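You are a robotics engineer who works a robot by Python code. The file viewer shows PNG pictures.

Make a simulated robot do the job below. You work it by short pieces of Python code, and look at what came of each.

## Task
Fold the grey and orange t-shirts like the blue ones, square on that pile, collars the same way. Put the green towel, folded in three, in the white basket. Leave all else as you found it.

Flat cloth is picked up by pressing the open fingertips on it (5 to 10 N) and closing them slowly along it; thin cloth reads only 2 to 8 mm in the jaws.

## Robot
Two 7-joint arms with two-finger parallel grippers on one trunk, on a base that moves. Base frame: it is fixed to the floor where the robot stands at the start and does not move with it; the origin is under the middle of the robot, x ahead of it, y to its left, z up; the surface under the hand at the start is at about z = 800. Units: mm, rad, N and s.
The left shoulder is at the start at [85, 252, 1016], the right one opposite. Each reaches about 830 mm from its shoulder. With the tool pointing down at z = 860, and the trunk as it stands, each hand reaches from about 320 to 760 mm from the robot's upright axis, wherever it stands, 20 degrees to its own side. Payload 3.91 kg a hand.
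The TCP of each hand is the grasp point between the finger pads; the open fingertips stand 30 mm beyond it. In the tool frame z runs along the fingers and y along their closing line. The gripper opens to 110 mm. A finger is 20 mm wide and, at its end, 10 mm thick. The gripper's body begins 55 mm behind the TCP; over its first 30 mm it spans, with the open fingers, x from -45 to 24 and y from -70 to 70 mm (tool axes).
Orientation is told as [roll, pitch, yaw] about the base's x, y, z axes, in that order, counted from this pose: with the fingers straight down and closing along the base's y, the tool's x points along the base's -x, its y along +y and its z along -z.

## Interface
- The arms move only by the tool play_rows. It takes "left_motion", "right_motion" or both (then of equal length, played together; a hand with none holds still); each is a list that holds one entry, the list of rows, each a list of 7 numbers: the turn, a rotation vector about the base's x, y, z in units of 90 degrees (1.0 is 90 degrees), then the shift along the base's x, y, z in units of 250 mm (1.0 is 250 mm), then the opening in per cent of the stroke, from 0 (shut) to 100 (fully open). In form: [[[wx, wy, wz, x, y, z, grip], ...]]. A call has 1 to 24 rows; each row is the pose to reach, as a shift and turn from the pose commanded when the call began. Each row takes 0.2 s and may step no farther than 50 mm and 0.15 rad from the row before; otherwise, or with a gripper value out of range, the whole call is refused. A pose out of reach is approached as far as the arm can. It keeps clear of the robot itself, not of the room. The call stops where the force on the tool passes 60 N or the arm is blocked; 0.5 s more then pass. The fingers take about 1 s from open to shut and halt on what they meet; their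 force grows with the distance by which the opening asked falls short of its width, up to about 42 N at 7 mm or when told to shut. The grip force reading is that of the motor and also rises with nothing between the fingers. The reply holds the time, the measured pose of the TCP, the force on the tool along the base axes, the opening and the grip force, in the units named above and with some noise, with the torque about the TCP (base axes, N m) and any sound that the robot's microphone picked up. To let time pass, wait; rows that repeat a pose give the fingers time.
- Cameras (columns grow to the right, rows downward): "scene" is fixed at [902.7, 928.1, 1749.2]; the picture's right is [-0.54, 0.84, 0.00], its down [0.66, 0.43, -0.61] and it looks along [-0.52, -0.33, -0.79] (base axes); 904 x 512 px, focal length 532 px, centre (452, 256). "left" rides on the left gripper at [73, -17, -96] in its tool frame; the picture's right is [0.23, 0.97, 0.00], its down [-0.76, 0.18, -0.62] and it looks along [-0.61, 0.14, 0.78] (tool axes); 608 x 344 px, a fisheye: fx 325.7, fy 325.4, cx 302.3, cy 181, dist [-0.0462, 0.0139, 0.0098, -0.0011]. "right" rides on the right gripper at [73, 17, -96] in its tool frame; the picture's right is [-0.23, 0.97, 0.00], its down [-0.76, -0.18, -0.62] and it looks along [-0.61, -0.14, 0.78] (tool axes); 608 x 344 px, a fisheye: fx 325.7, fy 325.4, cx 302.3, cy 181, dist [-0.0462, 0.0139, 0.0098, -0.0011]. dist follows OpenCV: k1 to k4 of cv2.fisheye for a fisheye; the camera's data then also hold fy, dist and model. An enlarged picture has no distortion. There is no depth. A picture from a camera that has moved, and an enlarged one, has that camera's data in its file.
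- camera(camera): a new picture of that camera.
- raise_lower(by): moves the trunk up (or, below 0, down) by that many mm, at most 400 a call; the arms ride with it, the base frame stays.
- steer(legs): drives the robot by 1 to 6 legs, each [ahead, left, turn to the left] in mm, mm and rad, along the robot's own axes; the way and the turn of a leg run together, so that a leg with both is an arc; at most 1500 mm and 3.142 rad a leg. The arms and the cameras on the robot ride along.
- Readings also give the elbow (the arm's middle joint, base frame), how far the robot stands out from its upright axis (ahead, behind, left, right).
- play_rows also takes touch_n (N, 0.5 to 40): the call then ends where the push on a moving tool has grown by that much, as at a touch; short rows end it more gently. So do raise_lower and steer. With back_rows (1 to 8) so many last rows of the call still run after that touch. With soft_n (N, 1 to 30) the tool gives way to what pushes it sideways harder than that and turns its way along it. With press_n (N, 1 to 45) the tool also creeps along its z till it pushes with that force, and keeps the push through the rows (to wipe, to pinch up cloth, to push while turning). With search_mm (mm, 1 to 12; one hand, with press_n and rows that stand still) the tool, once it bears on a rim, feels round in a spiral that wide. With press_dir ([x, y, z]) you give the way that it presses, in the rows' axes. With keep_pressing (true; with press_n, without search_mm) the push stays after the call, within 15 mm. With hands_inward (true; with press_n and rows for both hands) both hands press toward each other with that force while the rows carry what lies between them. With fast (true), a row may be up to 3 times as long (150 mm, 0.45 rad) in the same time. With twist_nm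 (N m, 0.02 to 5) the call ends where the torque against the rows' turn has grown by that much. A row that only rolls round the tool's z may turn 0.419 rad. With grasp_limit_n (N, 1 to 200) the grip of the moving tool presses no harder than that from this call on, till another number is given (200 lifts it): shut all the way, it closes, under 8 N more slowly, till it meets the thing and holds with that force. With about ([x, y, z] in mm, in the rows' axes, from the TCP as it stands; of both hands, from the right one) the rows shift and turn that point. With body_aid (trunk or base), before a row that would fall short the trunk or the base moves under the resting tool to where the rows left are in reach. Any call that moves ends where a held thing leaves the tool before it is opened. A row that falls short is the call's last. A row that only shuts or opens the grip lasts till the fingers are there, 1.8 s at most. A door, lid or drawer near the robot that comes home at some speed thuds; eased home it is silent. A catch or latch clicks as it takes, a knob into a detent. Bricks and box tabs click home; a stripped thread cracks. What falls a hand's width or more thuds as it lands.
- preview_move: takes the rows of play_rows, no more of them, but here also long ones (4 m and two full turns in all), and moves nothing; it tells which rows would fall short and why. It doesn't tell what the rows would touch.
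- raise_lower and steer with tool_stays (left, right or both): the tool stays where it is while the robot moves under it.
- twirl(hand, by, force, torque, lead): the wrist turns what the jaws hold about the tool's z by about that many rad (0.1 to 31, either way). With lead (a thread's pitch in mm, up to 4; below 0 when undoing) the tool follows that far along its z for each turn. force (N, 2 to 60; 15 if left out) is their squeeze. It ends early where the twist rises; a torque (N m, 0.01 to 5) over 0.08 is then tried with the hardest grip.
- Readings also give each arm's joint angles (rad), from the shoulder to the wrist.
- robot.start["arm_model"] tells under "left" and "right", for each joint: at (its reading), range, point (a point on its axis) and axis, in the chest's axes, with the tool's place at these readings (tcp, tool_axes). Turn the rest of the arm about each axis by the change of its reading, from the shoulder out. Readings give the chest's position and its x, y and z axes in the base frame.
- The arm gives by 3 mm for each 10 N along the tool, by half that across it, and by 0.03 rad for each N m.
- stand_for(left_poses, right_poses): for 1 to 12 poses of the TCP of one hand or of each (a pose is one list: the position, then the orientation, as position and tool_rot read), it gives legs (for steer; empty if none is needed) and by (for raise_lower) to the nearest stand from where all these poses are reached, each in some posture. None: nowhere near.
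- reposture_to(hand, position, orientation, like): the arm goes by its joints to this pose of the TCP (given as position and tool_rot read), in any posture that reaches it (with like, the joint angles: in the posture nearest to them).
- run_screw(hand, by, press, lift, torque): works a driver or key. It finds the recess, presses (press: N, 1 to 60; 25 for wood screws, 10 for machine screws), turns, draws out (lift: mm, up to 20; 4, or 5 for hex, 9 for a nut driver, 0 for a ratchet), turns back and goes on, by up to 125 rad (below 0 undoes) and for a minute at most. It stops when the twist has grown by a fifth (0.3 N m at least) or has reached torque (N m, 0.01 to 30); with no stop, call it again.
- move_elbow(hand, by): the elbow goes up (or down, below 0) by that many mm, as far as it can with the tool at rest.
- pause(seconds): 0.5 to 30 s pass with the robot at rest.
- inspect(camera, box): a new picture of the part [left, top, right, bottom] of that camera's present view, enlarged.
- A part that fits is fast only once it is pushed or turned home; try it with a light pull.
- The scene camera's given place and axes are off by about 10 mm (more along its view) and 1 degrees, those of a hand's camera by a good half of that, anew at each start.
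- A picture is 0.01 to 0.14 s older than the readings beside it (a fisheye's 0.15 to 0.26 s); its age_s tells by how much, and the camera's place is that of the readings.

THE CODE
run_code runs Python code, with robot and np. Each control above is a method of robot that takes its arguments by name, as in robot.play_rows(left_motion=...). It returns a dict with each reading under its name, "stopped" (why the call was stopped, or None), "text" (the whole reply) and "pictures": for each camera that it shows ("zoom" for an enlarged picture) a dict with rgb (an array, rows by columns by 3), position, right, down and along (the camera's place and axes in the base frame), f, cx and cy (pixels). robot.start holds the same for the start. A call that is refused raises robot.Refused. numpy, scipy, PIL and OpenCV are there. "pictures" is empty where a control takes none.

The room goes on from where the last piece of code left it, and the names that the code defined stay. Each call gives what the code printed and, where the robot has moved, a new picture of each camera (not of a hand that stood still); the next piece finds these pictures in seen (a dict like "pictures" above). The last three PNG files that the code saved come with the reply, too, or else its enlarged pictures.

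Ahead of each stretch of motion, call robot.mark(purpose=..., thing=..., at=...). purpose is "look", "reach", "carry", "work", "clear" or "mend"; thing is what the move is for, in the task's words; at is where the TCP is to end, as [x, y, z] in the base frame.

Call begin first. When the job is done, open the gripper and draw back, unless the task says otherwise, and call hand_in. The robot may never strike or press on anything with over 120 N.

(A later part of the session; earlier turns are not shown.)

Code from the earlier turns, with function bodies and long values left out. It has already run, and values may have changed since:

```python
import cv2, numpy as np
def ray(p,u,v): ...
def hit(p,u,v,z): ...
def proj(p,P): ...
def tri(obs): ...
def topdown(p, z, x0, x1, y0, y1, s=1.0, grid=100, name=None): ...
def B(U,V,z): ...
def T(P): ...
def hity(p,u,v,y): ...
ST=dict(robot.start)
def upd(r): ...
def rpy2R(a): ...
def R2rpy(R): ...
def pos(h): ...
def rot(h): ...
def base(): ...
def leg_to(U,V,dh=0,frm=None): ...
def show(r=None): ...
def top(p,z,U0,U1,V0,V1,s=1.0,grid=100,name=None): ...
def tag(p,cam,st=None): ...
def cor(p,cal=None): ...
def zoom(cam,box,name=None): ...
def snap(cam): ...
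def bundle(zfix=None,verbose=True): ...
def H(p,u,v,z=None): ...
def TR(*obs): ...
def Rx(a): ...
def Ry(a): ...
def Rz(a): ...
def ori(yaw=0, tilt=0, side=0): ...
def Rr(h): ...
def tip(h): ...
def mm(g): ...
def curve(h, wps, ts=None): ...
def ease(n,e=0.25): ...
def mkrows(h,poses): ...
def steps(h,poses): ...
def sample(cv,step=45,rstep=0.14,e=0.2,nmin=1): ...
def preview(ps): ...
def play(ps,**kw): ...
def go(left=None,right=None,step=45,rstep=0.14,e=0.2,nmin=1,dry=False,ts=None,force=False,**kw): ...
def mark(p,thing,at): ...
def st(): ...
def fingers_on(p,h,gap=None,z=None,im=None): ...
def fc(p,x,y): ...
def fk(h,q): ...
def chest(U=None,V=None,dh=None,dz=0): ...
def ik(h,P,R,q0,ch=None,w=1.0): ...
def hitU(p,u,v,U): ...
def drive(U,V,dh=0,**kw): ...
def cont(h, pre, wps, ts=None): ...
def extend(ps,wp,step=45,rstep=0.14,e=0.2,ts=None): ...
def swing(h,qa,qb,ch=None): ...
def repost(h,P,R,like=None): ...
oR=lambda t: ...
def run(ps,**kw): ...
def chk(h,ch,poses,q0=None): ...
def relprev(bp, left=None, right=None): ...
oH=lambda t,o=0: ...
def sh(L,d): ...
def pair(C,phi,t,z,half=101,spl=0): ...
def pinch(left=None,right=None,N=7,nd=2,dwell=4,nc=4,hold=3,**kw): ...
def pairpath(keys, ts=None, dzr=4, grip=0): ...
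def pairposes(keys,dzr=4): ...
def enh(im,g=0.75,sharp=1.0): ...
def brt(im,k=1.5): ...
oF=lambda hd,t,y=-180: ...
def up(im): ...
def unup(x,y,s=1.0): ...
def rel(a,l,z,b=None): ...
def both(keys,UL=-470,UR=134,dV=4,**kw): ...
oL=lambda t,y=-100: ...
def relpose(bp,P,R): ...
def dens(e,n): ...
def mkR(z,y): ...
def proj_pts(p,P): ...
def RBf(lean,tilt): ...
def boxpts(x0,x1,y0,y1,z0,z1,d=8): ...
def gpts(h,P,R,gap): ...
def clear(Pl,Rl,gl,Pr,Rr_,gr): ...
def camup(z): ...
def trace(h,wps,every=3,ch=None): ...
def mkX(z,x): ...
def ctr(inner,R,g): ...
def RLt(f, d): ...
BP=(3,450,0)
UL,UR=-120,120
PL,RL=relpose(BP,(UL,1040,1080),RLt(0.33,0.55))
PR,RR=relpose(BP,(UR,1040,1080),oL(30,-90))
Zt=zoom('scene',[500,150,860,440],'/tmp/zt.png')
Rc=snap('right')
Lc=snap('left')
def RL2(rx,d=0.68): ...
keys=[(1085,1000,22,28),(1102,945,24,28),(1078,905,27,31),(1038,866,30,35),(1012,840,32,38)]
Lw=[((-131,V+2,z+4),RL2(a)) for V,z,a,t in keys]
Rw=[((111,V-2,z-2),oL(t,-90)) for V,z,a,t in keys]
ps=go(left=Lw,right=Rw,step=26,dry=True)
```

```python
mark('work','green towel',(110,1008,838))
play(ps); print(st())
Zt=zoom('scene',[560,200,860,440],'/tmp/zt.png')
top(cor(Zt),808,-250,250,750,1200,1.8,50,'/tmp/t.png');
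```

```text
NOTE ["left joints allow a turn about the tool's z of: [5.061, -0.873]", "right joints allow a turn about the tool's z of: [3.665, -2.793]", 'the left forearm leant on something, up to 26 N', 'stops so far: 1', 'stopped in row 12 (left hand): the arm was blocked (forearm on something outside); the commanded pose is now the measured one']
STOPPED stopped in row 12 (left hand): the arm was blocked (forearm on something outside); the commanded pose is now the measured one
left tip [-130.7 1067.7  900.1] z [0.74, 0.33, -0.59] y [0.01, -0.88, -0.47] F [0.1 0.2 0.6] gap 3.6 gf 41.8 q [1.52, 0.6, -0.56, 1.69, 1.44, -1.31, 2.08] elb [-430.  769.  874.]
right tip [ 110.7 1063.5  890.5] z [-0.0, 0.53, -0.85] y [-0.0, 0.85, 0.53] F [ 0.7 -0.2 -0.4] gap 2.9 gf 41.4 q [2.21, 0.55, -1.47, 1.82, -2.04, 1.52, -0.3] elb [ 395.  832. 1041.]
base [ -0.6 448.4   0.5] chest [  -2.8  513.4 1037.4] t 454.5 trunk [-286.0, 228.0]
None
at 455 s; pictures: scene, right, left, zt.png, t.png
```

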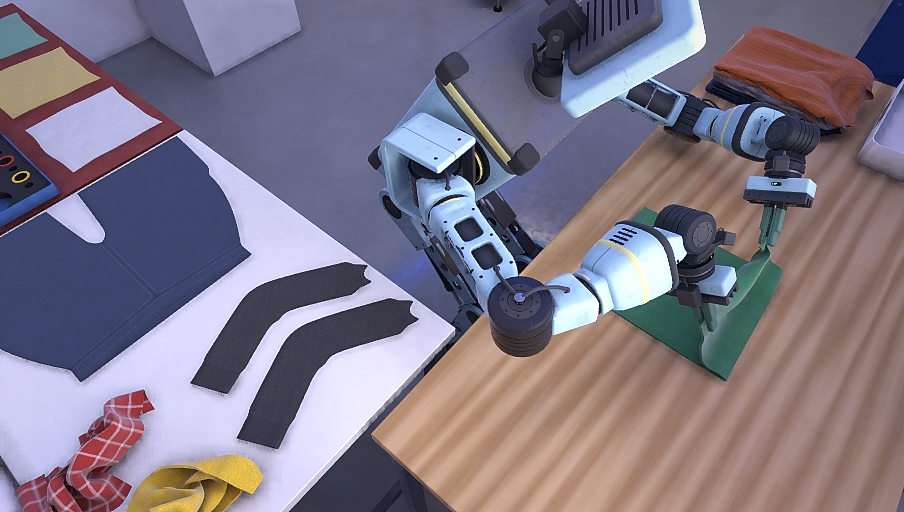

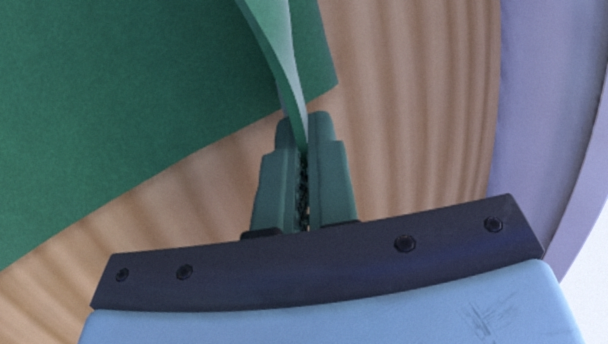

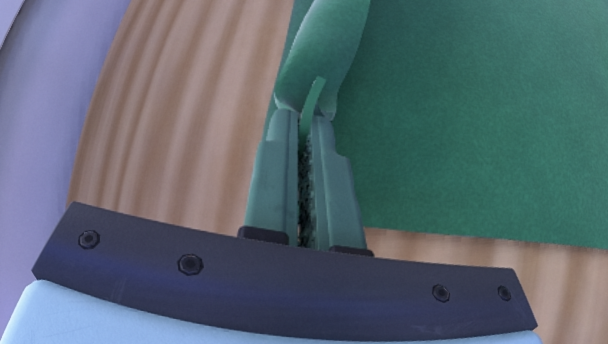

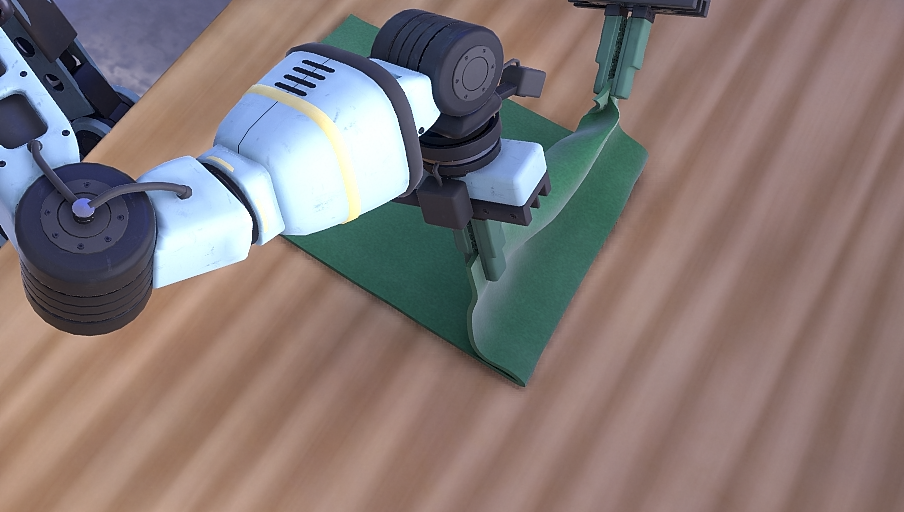

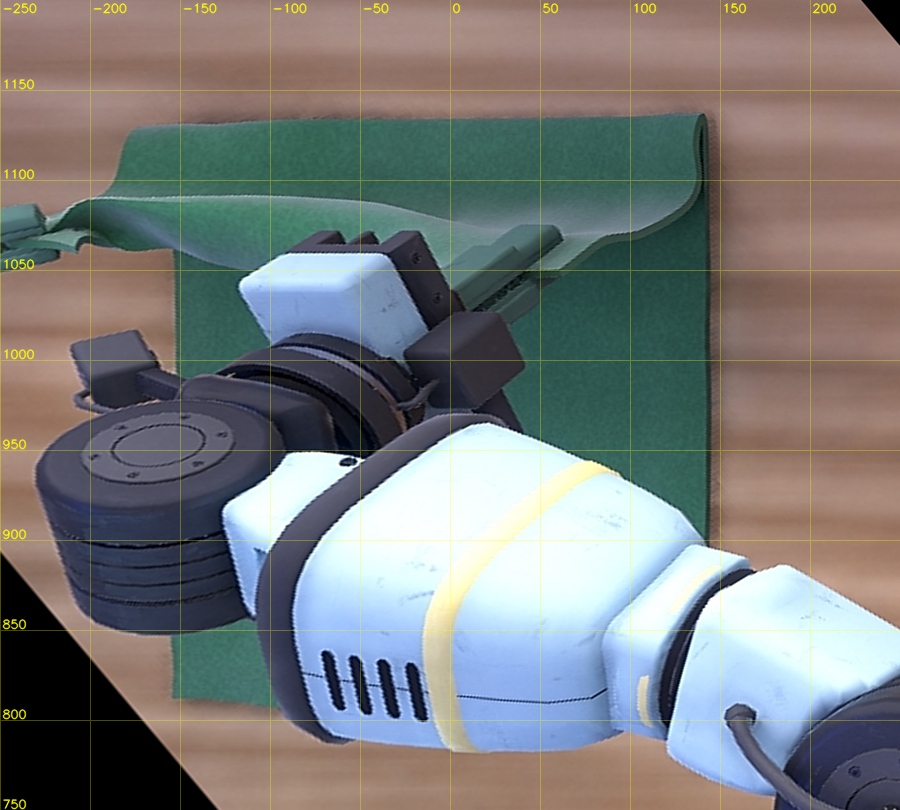

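```python
mark('mend','left elbow clear of the table',tip('left'))
r=upd(robot.move_elbow(hand='left',by=170)); print(r['stopped']); print(st())
```

```text
None
left tip [-131.2 1067.4  899.7] z [0.74, 0.33, -0.59] y [0.01, -0.88, -0.48] F [0.2 0.1 0.5] gap 3.6 gf 42.3 q [2.22, 0.88, -1.62, 1.7, 2.04, -0.69, 1.95] elb [-495.  761. 1035.]
right tip [ 110.5 1063.6  890.3] z [-0.0, 0.53, -0.85] y [-0.0, 0.85, 0.53] F [ 0.9 -0.4 -0.3] gap 2.9 gf 42.1 q [2.21, 0.55, -1.47, 1.82, -2.04, 1.52, -0.3] elb [ 395.  832. 1041.]
base [ -0.6 448.4   0.5] chest [  -3.   513.6 1037.5] t 456.9 trunk [-286.0, 228.0]
None
at 457 s; pictures: scene
```

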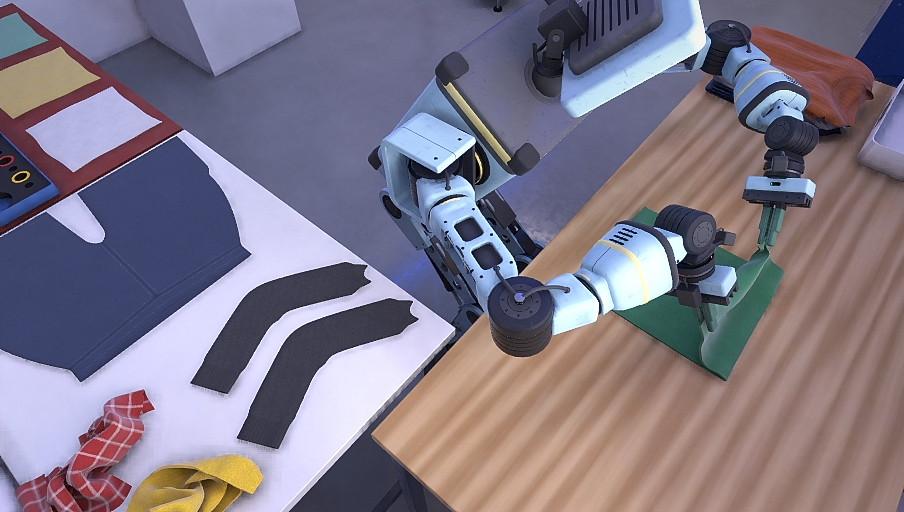

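```python
def elbmin(ps):
    out={}
    for h in ps:
        q=np.array(ST[h+'_joint angles']); zs=[]
        for P,R,g in ps[h]:
            q,e,el=ik(h,P,R,q); zs.append(el[2])
        out[h]=round(min(zs))
    return out
mark('work','green towel',(110,1003,832))
keys=[(1038,866,30,35),(1006,834,32,38)]
Lw=[((-132,V+3,z+5),RL2(a)) for V,z,a,t in keys]; Rw=[((111,V-2,z-2),oL(t,-90)) for V,z,a,t in keys]
ps=go(left=Lw,right=Rw,step=20,dry=True); em=elbmin(ps); print(em)
if min(em.values())>930:
    play(ps); print(st())
    Zt=zoom('scene',[600,200,860,420],'/tmp/zt.png')
    top(cor(Zt),808,-250,250,750,1200,1.8,50,'/tmp/t.png');
```

```text
rows 6 every row is in reach
{'left': 1019, 'right': 1007}
NOTE ["left joints allow a turn about the tool's z of: [5.061, -1.745]", "right joints allow a turn about the tool's z of: [3.665, -3.491]", 'stops so far: 1']
left tip [-131.4 1009.1  839.3] z [0.73, 0.36, -0.58] y [-0.0, -0.85, -0.53] F [0.1 0.4 0.6] gap 3.6 gf 41.7 q [2.19, 1.0, -1.77, 1.96, 1.81, -0.47, 2.07] elb [-521.  730. 1021.]
right tip [ 111.2 1003.7  831.8] z [-0.0, 0.61, -0.79] y [-0.0, 0.79, 0.61] F [ 0.8 -0.  -0.4] gap 2.9 gf 41.9 q [2.1, 0.62, -1.56, 2.13, -2.29, 1.54, -0.05] elb [ 417.  821. 1004.]
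base [ -0.5 448.4   0.5] chest [  -2.9  514.  1034.4] t 458.9 trunk [-286.0, 228.0]
None
at 459 s; pictures: scene, right, left, zt.png, t.png
```

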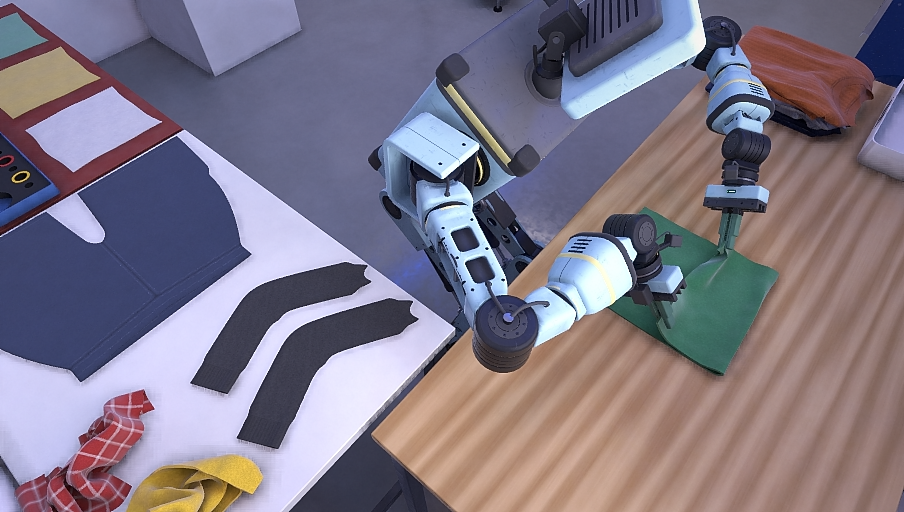

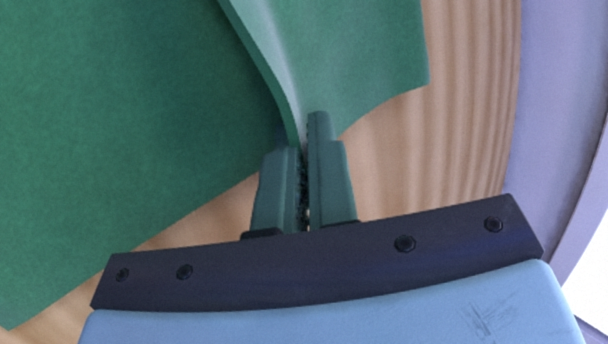

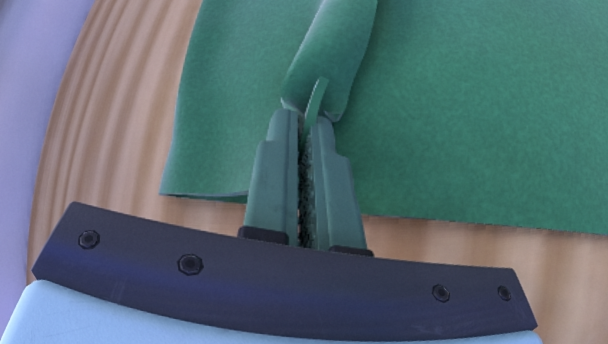

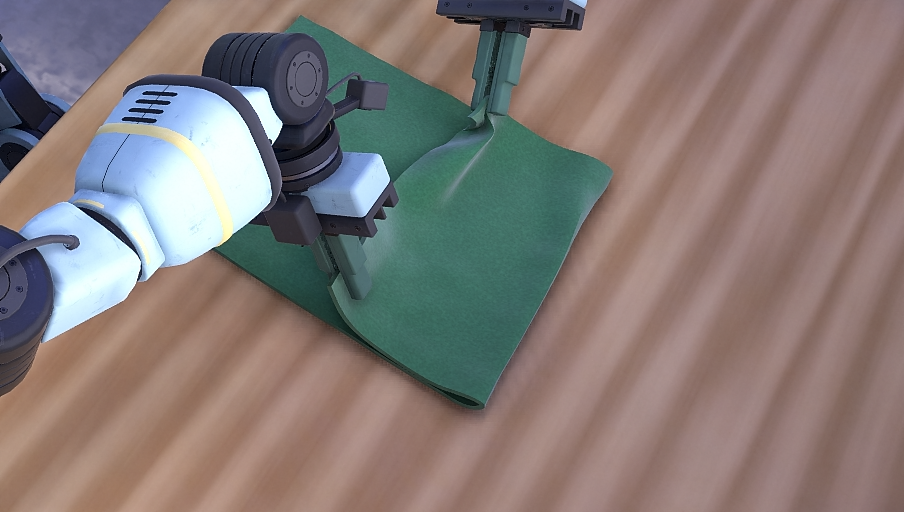

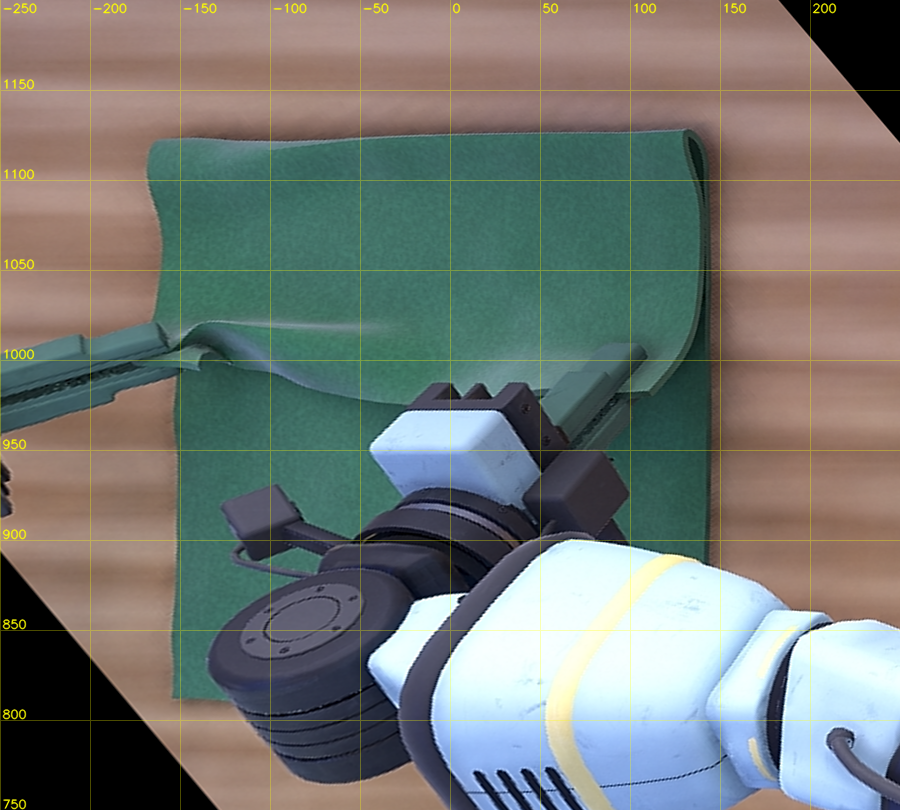

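```python
mark('clear','green towel',(-125,815,860))
Ra=RL2(32); Rb=oL(38,-90)
ps={'left':[((-135,1003,832),Ra,0),((-136,1001,832),Ra,mm(18)),((-139,990,833),Ra,mm(22)),((-143,974,836),Ra,mm(24)),((-148,955,848),Ra,mm(24)),((-152,935,872),Ra,mm(26))],
    'right':[((111,1001,825),Rb,0),((111,1000,827),Rb,mm(18)),((111,990,829),Rb,mm(22)),((111,975,832),Rb,mm(24)),((111,956,844),Rb,mm(24)),((111,936,864),oL(34,-90),mm(26))]}
ps={h:[(np.array(p,float),R,g) for p,R,g in v] for h,v in ps.items()}
print(preview(ps),elbmin(ps),min(gpts('left',P,R,24)[:,2].min() for P,R,g in ps['left']))
run(ps); print(st())
Zt=zoom('scene',[600,200,860,420],'/tmp/zt.png')
top(cor(Zt),808,-250,250,750,1200,1.8,50,'/tmp/t.png');
```

```text
every row is in reach {'left': 1019, 'right': 1001} 814.1237848371095
NOTE ["left joints allow a turn about the tool's z of: [5.236, -0.698]", "right joints allow a turn about the tool's z of: [3.142, -3.316]", 'stops so far: 1']
left tip [-152.   935.   872.3] z [0.74, 0.36, -0.57] y [-0.0, -0.85, -0.53] F [-0.1  0.3  0.5] gap 25.6 gf 0.1 q [2.27, 1.22, -1.77, 2.24, 1.7, -0.51, 2.23] elb [-558.  669. 1032.]
right tip [111.2 935.8 864.3] z [0.0, 0.57, -0.82] y [-0.0, 0.82, 0.57] F [ 1.  -0.4 -0.3] gap 27.0 gf 0.0 q [2.17, 0.63, -1.49, 2.32, -2.12, 1.69, 0.07] elb [ 419.  820. 1026.]
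base [ -0.5 448.4   0.5] chest [  -2.8  514.2 1035.8] t 460.7 trunk [-286.0, 228.0]
None
at 461 s; pictures: scene, right, left, zt.png, t.png
```

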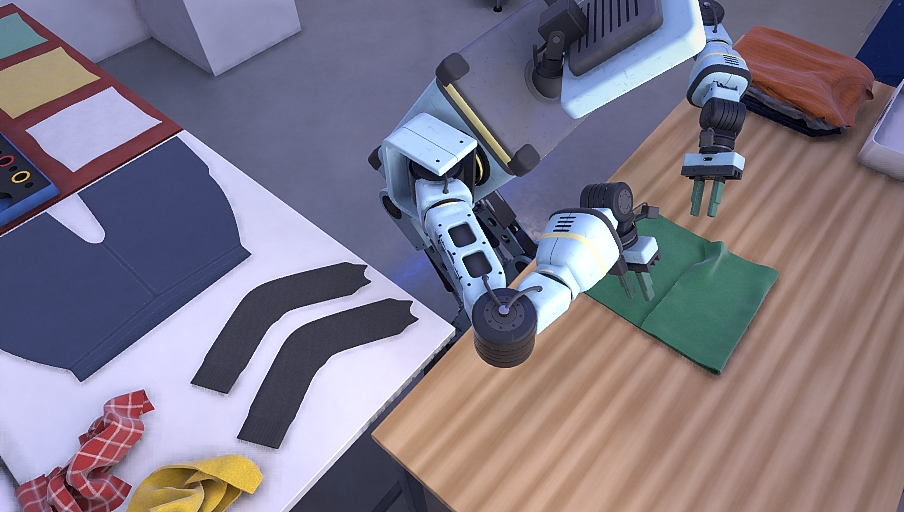

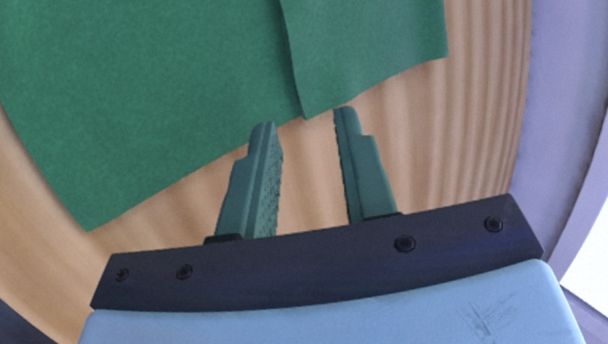

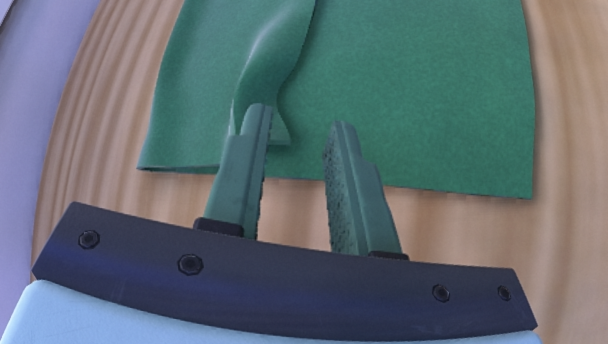

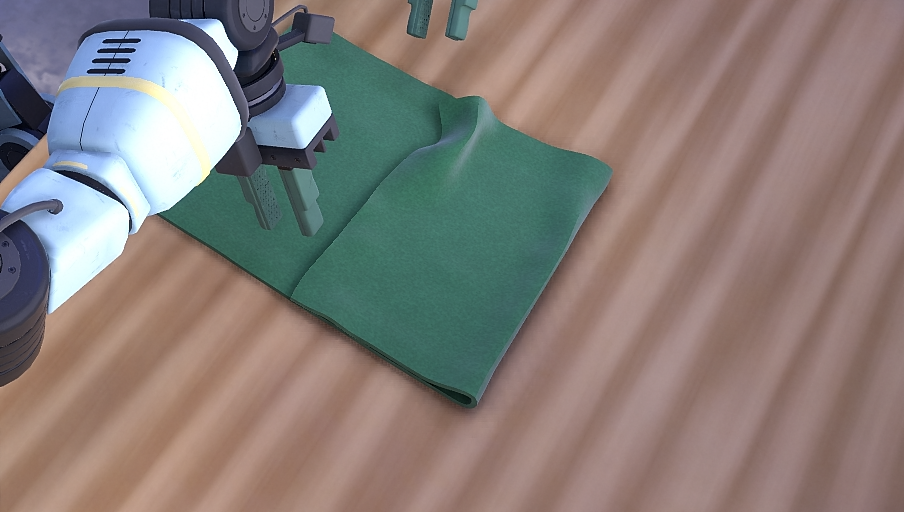

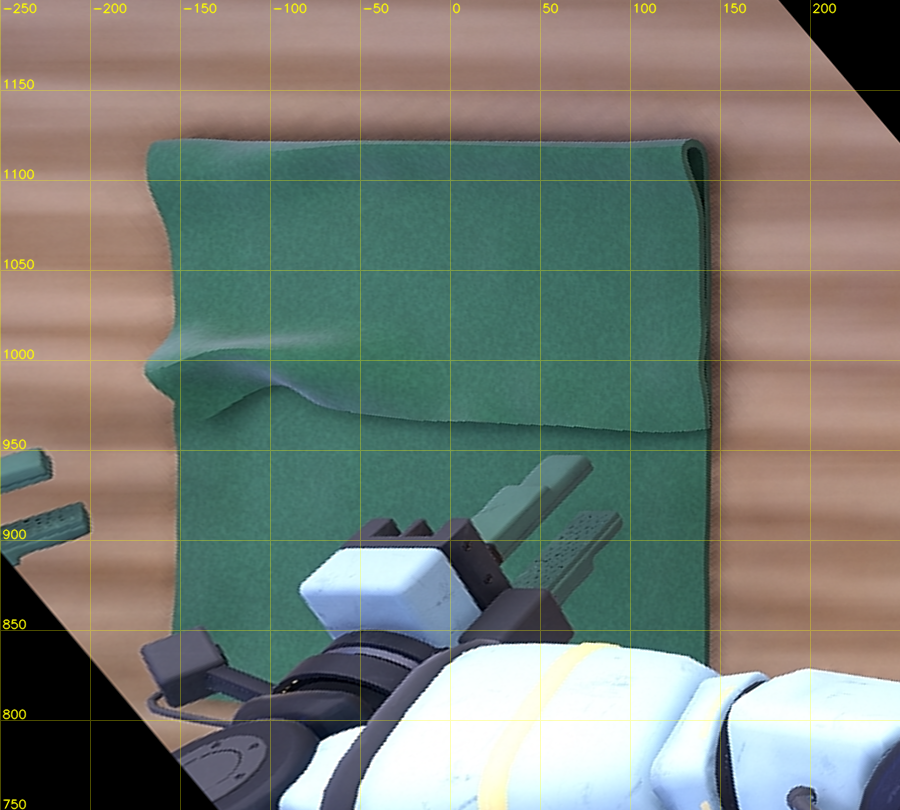

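```python
mark('work','green towel',(-135,950,809))
Rm=oL(12,0)
psL=sample({'left':curve('left',[((-142,1005,872),mkX((0.35,0.28,-0.9),(0.7,-0.7,0)),mm(24)),((-133,1040,830),Rm,mm(22))])},30,0.147,0.1,1)
ps1=extend(psL,dict(left=[((-133,1022,812),Rm,mm(22)),((-134,990,810),Rm,mm(22)),((-136,948,809),Rm,mm(22)),((-135,930,816),Rm,mm(22))]),step=16)
n=len(ps1['left']); cvR=curve('right',[((106,860,866),oL(20,-90),mm(34)),((103,815,850),oL(14,-90),mm(36))])
ps1['right']=[cvR(min(1,s)) for s in ease(n,0.2)]
print(n,preview(ps1),elbmin(ps1),min(clear(l[0],l[1],24,r[0],r[1],36)[0] for l,r in zip(ps1['left'],ps1['right'])))
print(np.round(Rm,2))
```

```text
23 every row is in reach {'left': 1036, 'right': 1023} 90
[[-0.  -1.   0. ]
 [-1.   0.   0.2]
 [-0.2  0.  -1. ]]
at 461 s; pictures: scene
```

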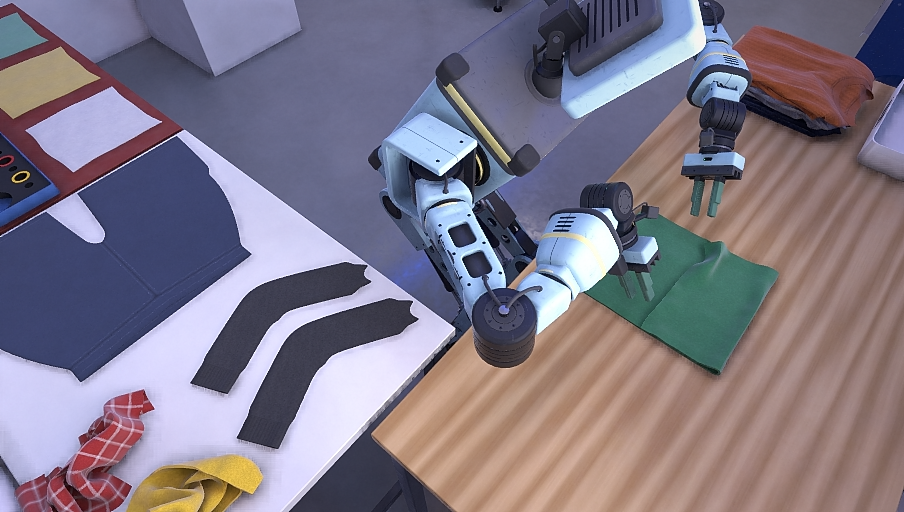

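```python
print(st())
if np.linalg.norm(tip('left')-[-152,935,872])<4 and np.linalg.norm(tip('right')-[111,936,864])<4:
    mark('work','green towel',(-135,950,809))
    run(ps1); print(st())
    Zt=zoom('scene',[600,200,860,420],'/tmp/zt.png')
    top(cor(Zt),808,-250,250,750,1200,1.8,50,'/tmp/t.png');
```

```text
left tip [-152.   935.   872.3] z [0.74, 0.36, -0.57] y [-0.0, -0.85, -0.53] F [-0.1  0.3  0.5] gap 25.6 gf 0.1 q [2.27, 1.22, -1.77, 2.24, 1.7, -0.51, 2.23] elb [-558.  669. 1032.]
right tip [111.2 935.8 864.3] z [0.0, 0.57, -0.82] y [-0.0, 0.82, 0.57] F [ 1.  -0.4 -0.3] gap 27.0 gf 0.0 q [2.17, 0.63, -1.49, 2.32, -2.12, 1.69, 0.07] elb [ 419.  820. 1026.]
base [ -0.5 448.4   0.5] chest [  -2.8  514.2 1035.8] t 460.7 trunk [-286.0, 228.0]
None
NOTE ["left joints allow a turn about the tool's z of: [4.363, -1.571]", "right joints allow a turn about the tool's z of: [2.618, -3.316]", 'stops so far: 1']
left tip [-135.3  929.9  816. ] z [-0.0, 0.21, -0.98] y [-1.0, -0.01, 0.0] F [0.  0.7 0.5] gap 22.7 gf 0.1 q [2.5, 0.6, -1.93, 2.08, 1.51, -1.27, 1.47] elb [-422.  805. 1110.]
right tip [102.6 815.  850.3] z [0.01, 0.24, -0.97] y [-0.0, 0.97, 0.24] F [ 1.  -0.3 -0.2] gap 36.0 gf 0.1 q [2.17, 0.57, -1.41, 2.44, -1.68, 1.75, 0.29] elb [ 401.  830. 1029.]
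base [ -0.6 448.4   0.5] chest [  -3.   513.6 1036.6] t 465.8 trunk [-286.0, 228.0]
None
at 466 s; pictures: scene, right, left, zt.png, t.png
```

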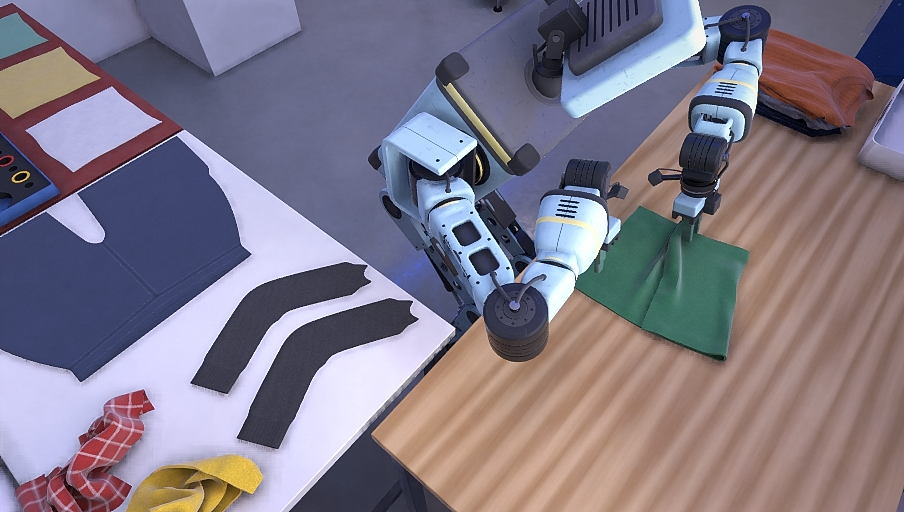

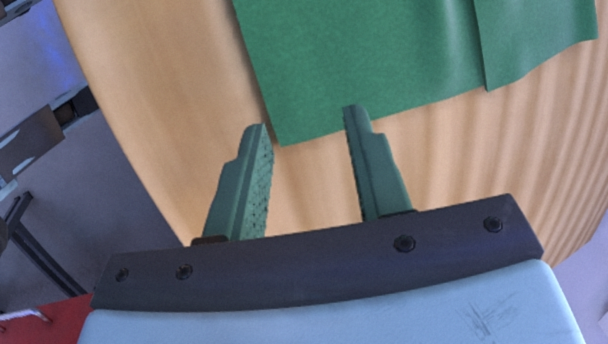

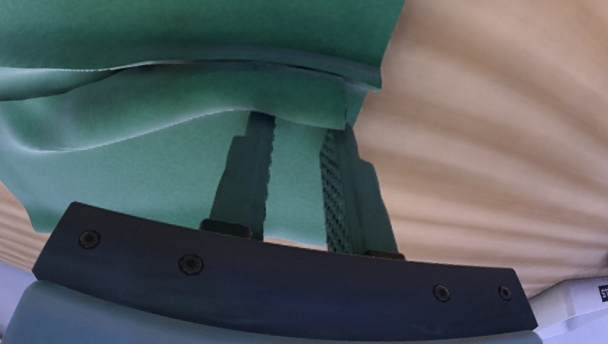

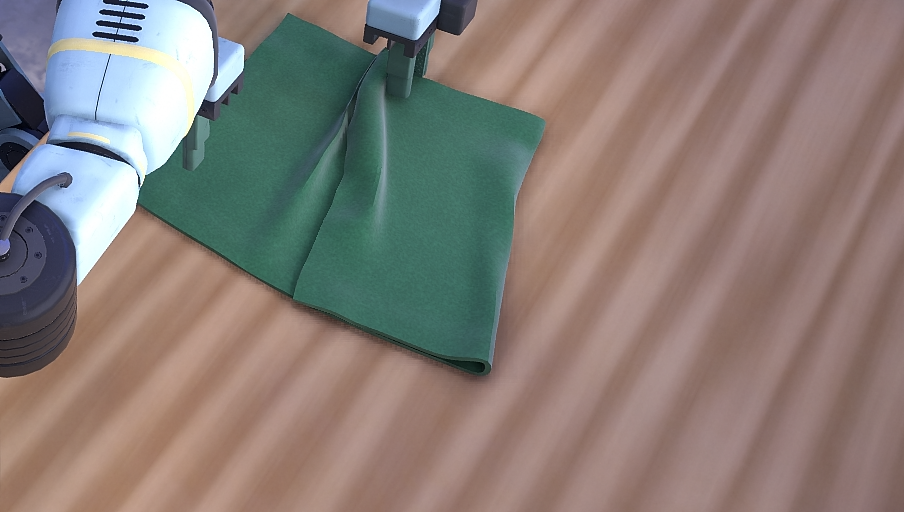

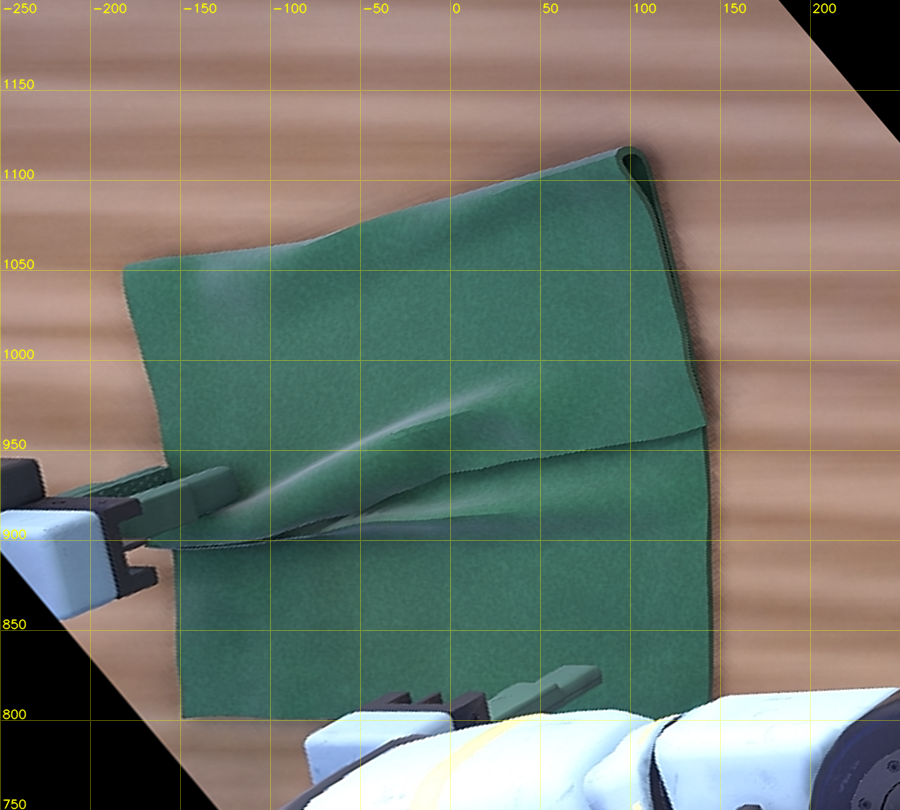

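```python
mark('mend','green towel',(-118,1091,806))
R0=ori(0)
ps=go(left=[((-136,955,842),oL(8,0)),((-139,1012,838),oL(2,0)),((-140,1027,813),R0)],step=26,dry=True); print(elbmin(ps)); play(ps)
piv=np.array([141,962.]); r0=np.array([-140,1027.])-piv
def arc(a): return np.r_[piv+(Rz(-a)@np.r_[r0,0])[:2],808],ori(-a),mm(22)
ps={'left':[arc(0)]*3+[arc(a) for a in (1,3,5.5,8,10.5,12.5,13.5)]}
print(preview(ps)); play(ps,press_n=3); print(st())
Zt=zoom('scene',[600,200,860,420],'/tmp/zt.png')
top(cor(Zt),808,-250,250,750,1200,1.8,50,'/tmp/t.png');
```

```text
rows 7 every row is in reach
{'left': 1084}
NOTE ["left joints allow a turn about the tool's z of: [4.014, -2.094]", 'stops so far: 1']
every row is in reach
NOTE ["left joints allow a turn about the tool's z of: [3.491, -2.443]", 'stops so far: 1']
left tip [-117.6 1089.6  804.5] z [0.0, -0.0, -1.0] y [-0.97, 0.23, -0.0] F [-0.4 -0.9  2.9] gap 22.7 gf 0.0 q [2.29, 0.26, -1.82, 1.09, 1.78, -1.44, 0.56] elb [-315.  855. 1059.]
right tip [102.6 815.  850.4] z [0.01, 0.24, -0.97] y [-0.0, 0.97, 0.24] F [ 0.8 -0.3 -0.3] gap 36.0 gf 0.1 q [2.16, 0.57, -1.41, 2.44, -1.69, 1.75, 0.28] elb [ 401.  830. 1029.]
base [ -0.5 448.4   0.5] chest [  -2.9  513.  1037.8] t 470.1 trunk [-286.0, 228.0]
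None
at 470 s; pictures: scene, left, zt.png, t.png
```

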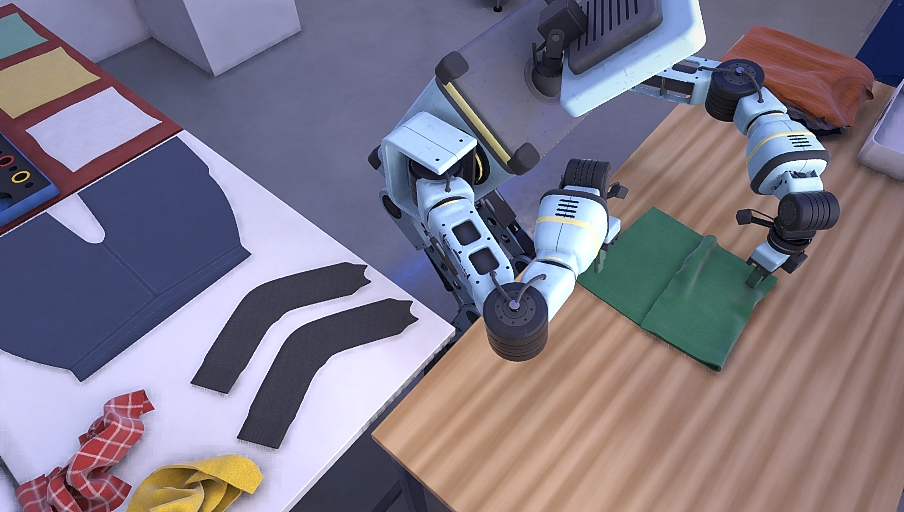

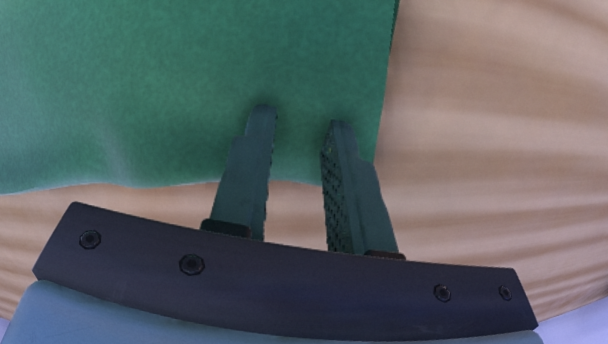

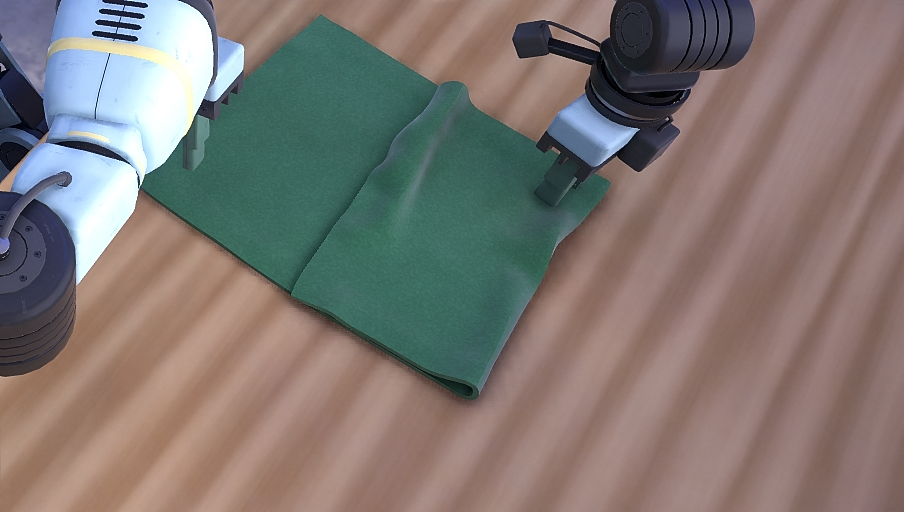

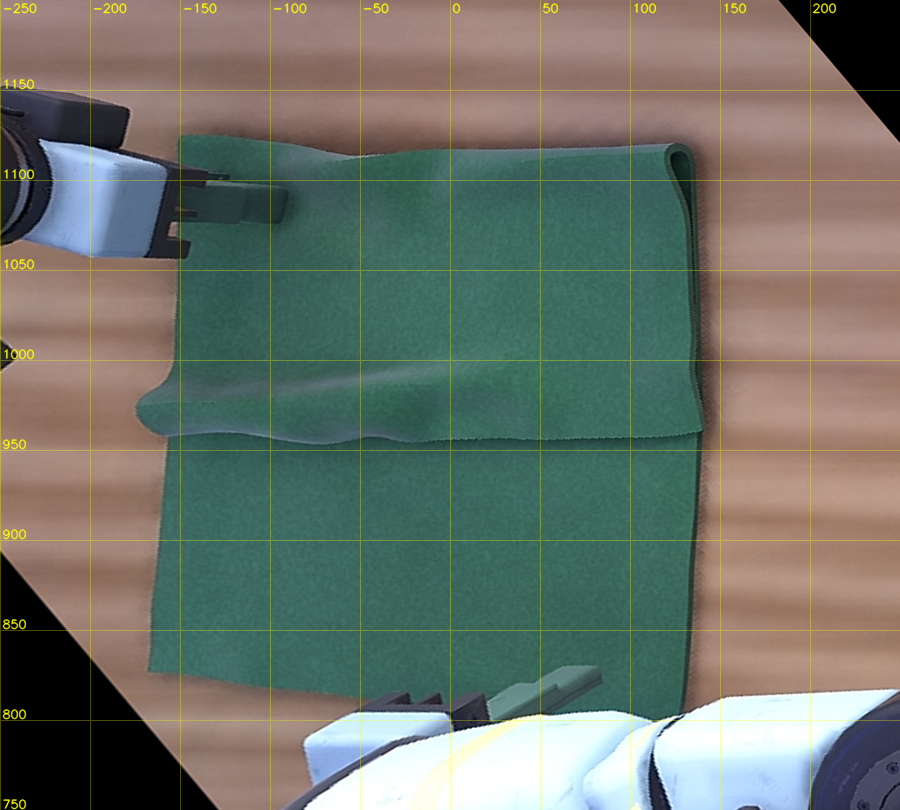

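```python
mark('reach','green towel near corner',(-135,845,850))
ps=go(left=[((-120,1085,835),ori(-18)),((-150,1030,868),ori(-55),mm(30)),((-165,972,862),oL(4,-90),mm(36))],step=30,dry=True); print(elbmin(ps)); play(ps); print(st())
ZL=zoom('left',[200,10,420,220],'/tmp/zl.png')
Lc=snap('left'); top(cor(Lc),804,-250,100,780,1150,2.2,25,'/tmp/tl.png')
Zt=zoom('scene',[670,215,770,290],'/tmp/zt.png')
```

```text
rows 13 every row is in reach
{'left': 1064}
NOTE ["left joints allow a turn about the tool's z of: [2.443, -3.665]", 'stops so far: 1']
left tip [-164.4  972.5  861.8] z [0.01, 0.07, -1.0] y [0.0, 1.0, 0.07] F [-0.2  0.3  0.7] gap 34.6 gf 0.0 q [2.42, 0.65, -1.72, 1.82, 1.7, -1.48, -0.42] elb [-434.  802. 1090.]
right tip [102.6 815.2 850. ] z [0.01, 0.24, -0.97] y [-0.0, 0.97, 0.24] F [ 0.6 -0.3 -0.1] gap 36.0 gf 0.0 q [2.17, 0.57, -1.41, 2.44, -1.68, 1.75, 0.29] elb [ 400.  830. 1028.]
base [ -0.5 448.4   0.5] chest [  -3.   513.8 1035.6] t 472.9 trunk [-286.0, 228.0]
None
at 473 s; pictures: scene, left, zl.png, tl.png, zt.png
```

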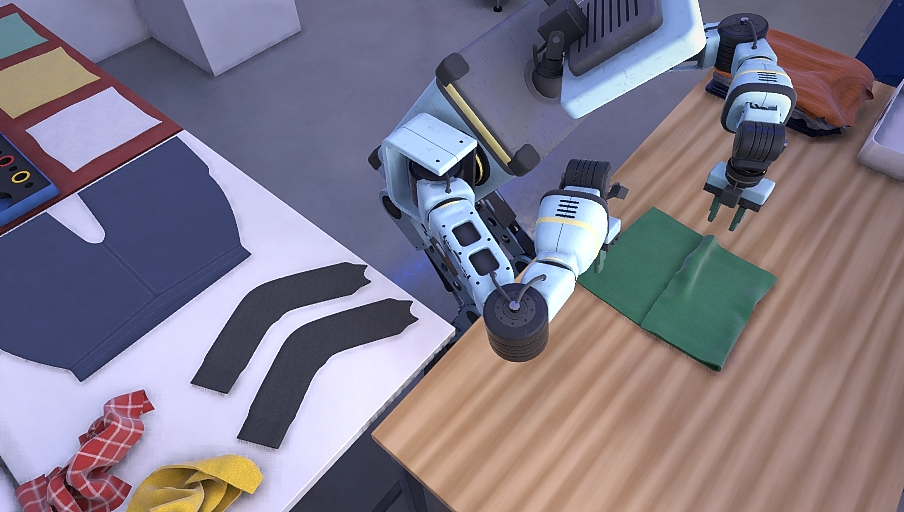

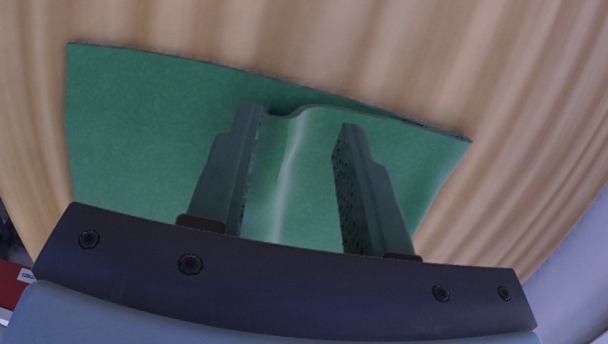

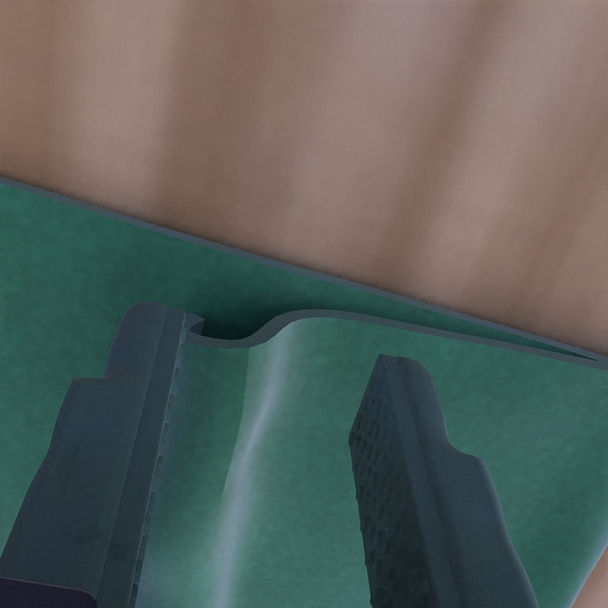

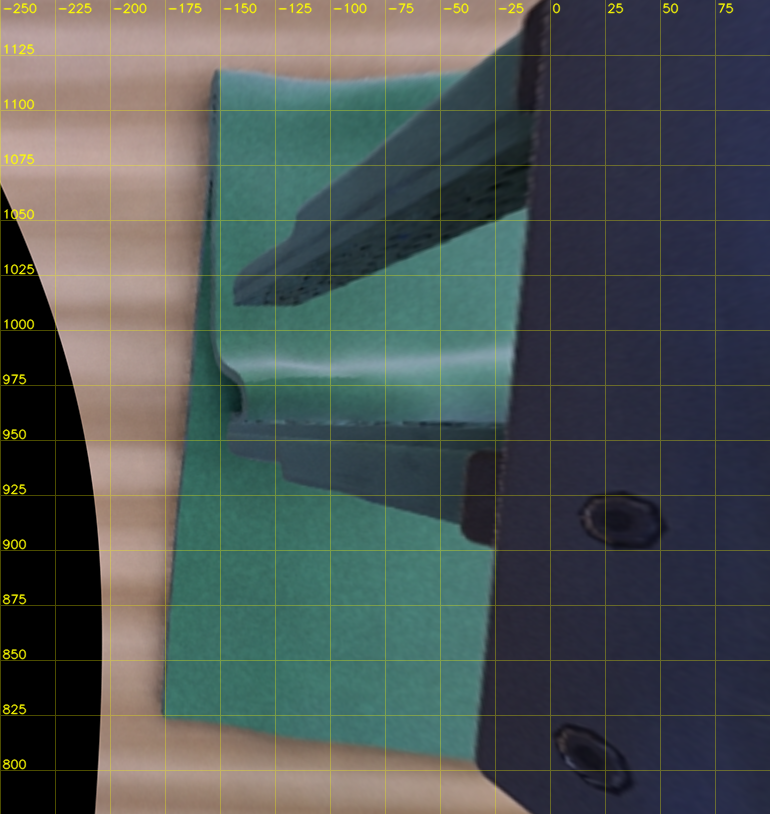

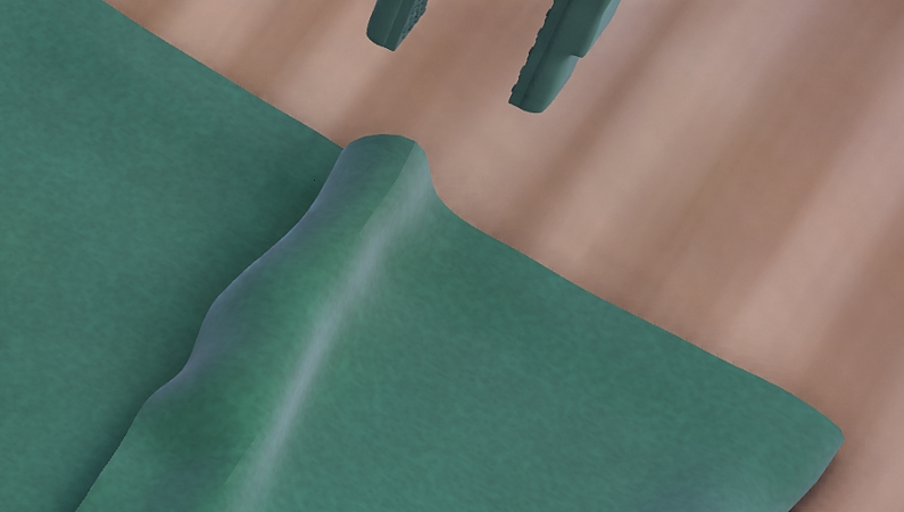

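```python
Ran=Ry(12)@oL(0,-90); print(np.round(Ran[:,2],2))
ps=go(left=[((-145,1015,852),oL(2,-90),mm(28)),((-130,1050,818),oL(0,-90),mm(24))],right=[((0,850,858),Ry(6)@oL(6,-90),mm(36)),((-105,868,815),Ran,mm(36))],ts=[0,1,2],step=30,dry=True)
print(elbmin(ps),[clear(l[0],l[1],28,r[0],r[1],36)[0] for l,r in zip(ps['left'],ps['right'])])
```

```text
[-0.2  0.  -1. ]
rows 10 every row is in reach
{'left': 1062, 'right': 985} [135, 117, 94, 75, 65, 65, 46, 39, 41, 42]
at 473 s; pictures: scene
```

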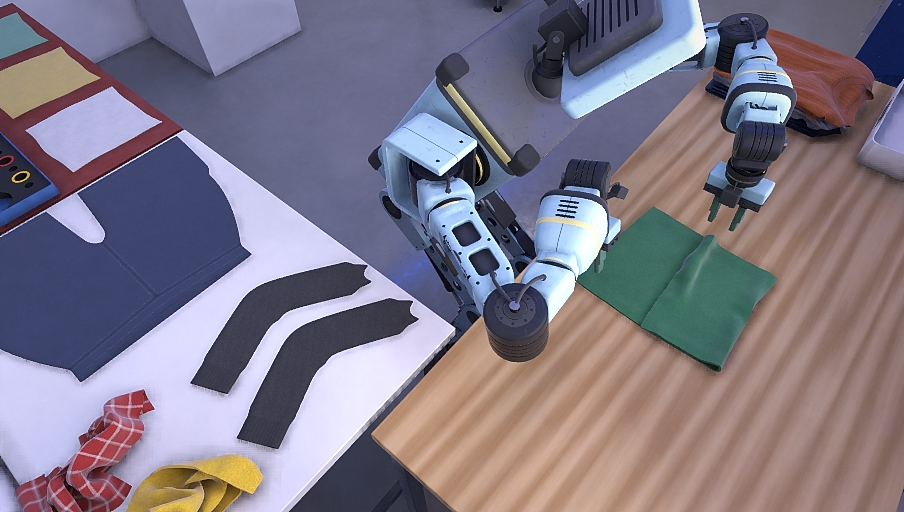

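```python
mark('mend','green towel',(-136,1102,806))
ps=go(left=[((-145,1015,852),oL(2,-90),mm(28)),((-130,1050,815),oL(0,-90),mm(24))],right=[((0,845,858),Ry(6)@oL(6,-90),mm(36)),((-95,858,813),Ran,mm(36))],ts=[0,1,2],step=30)
play({'right':[(np.array([-95,858,809.]),Ran,mm(36))]*5},press_n=6,keep_pressing=True); print(st())
def k(s): return np.array([-130-6*s,1050+52*s,807.]),oL(0,-90-8*s),mm(24)
ps={'left':[k(0)]*3+[k(s) for s in (0.1,0.27,0.45,0.63,0.8,0.93,1)]}
print(preview(ps)); play(ps,press_n=2.5); print(st())
Zt=zoom('scene',[600,200,860,420],'/tmp/zt.png')
top(cor(Zt),808,-250,250,750,1200,1.8,50,'/tmp/t.png')
Lc=snap('left'); top(cor(Lc),804,-250,100,900,1200,2.2,25,'/tmp/tl.png');
```

```text
NOTE ["left joints allow a turn about the tool's z of: [2.269, -3.665]", "right joints allow a turn about the tool's z of: [2.967, -3.142]", 'stops so far: 1']
NOTE ["right joints allow a turn about the tool's z of: [2.967, -2.967]", 'stops so far: 1']
left tip [-130.  1050.   814.7] z [0.0, 0.0, -1.0] y [-0.0, 1.0, 0.0] F [-0.   0.2  0.5] gap 23.4 gf 0.2 q [2.31, 0.39, -1.76, 1.35, 1.72, -1.47, -0.64] elb [-358.  844. 1062.]
right tip [-95.7 857.4 807.4] z [-0.21, -0.0, -0.98] y [-0.0, 1.0, -0.0] F [1.8 0.4 6.3] gap 36.0 gf 0.1 q [2.02, 0.12, -1.43, 1.81, -1.71, 1.52, 0.11] elb [255. 863. 979.]
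base [ -0.6 448.4   0.5] chest [  -2.9  513.5 1035.9] t 476.6 trunk [-286.0, 228.0]
None
every row is in reach
NOTE ["left joints allow a turn about the tool's z of: [1.92, -4.014]", 'stops so far: 1']
left tip [-136.1 1101.5  805.4] z [0.0, 0.0, -1.0] y [0.14, 0.99, 0.0] F [ 0.2 -1.2  1.7] gap 23.4 gf 0.0 q [2.25, 0.28, -1.73, 1.04, 1.7, -1.49, -0.97] elb [-321.  855. 1045.]
right tip [-95.8 857.5 807.5] z [-0.21, -0.0, -0.98] y [-0.0, 1.0, 0.0] F [1.1 0.7 5.7] gap 36.0 gf 0.5 q [2.02, 0.12, -1.43, 1.81, -1.71, 1.52, 0.11] elb [255. 863. 979.]
base [ -0.5 448.4   0.5] chest [  -2.8  513.4 1035.9] t 479.0 trunk [-286.0, 228.0]
None
at 479 s; pictures: scene, right, left, zt.png, t.png, tl.png
```

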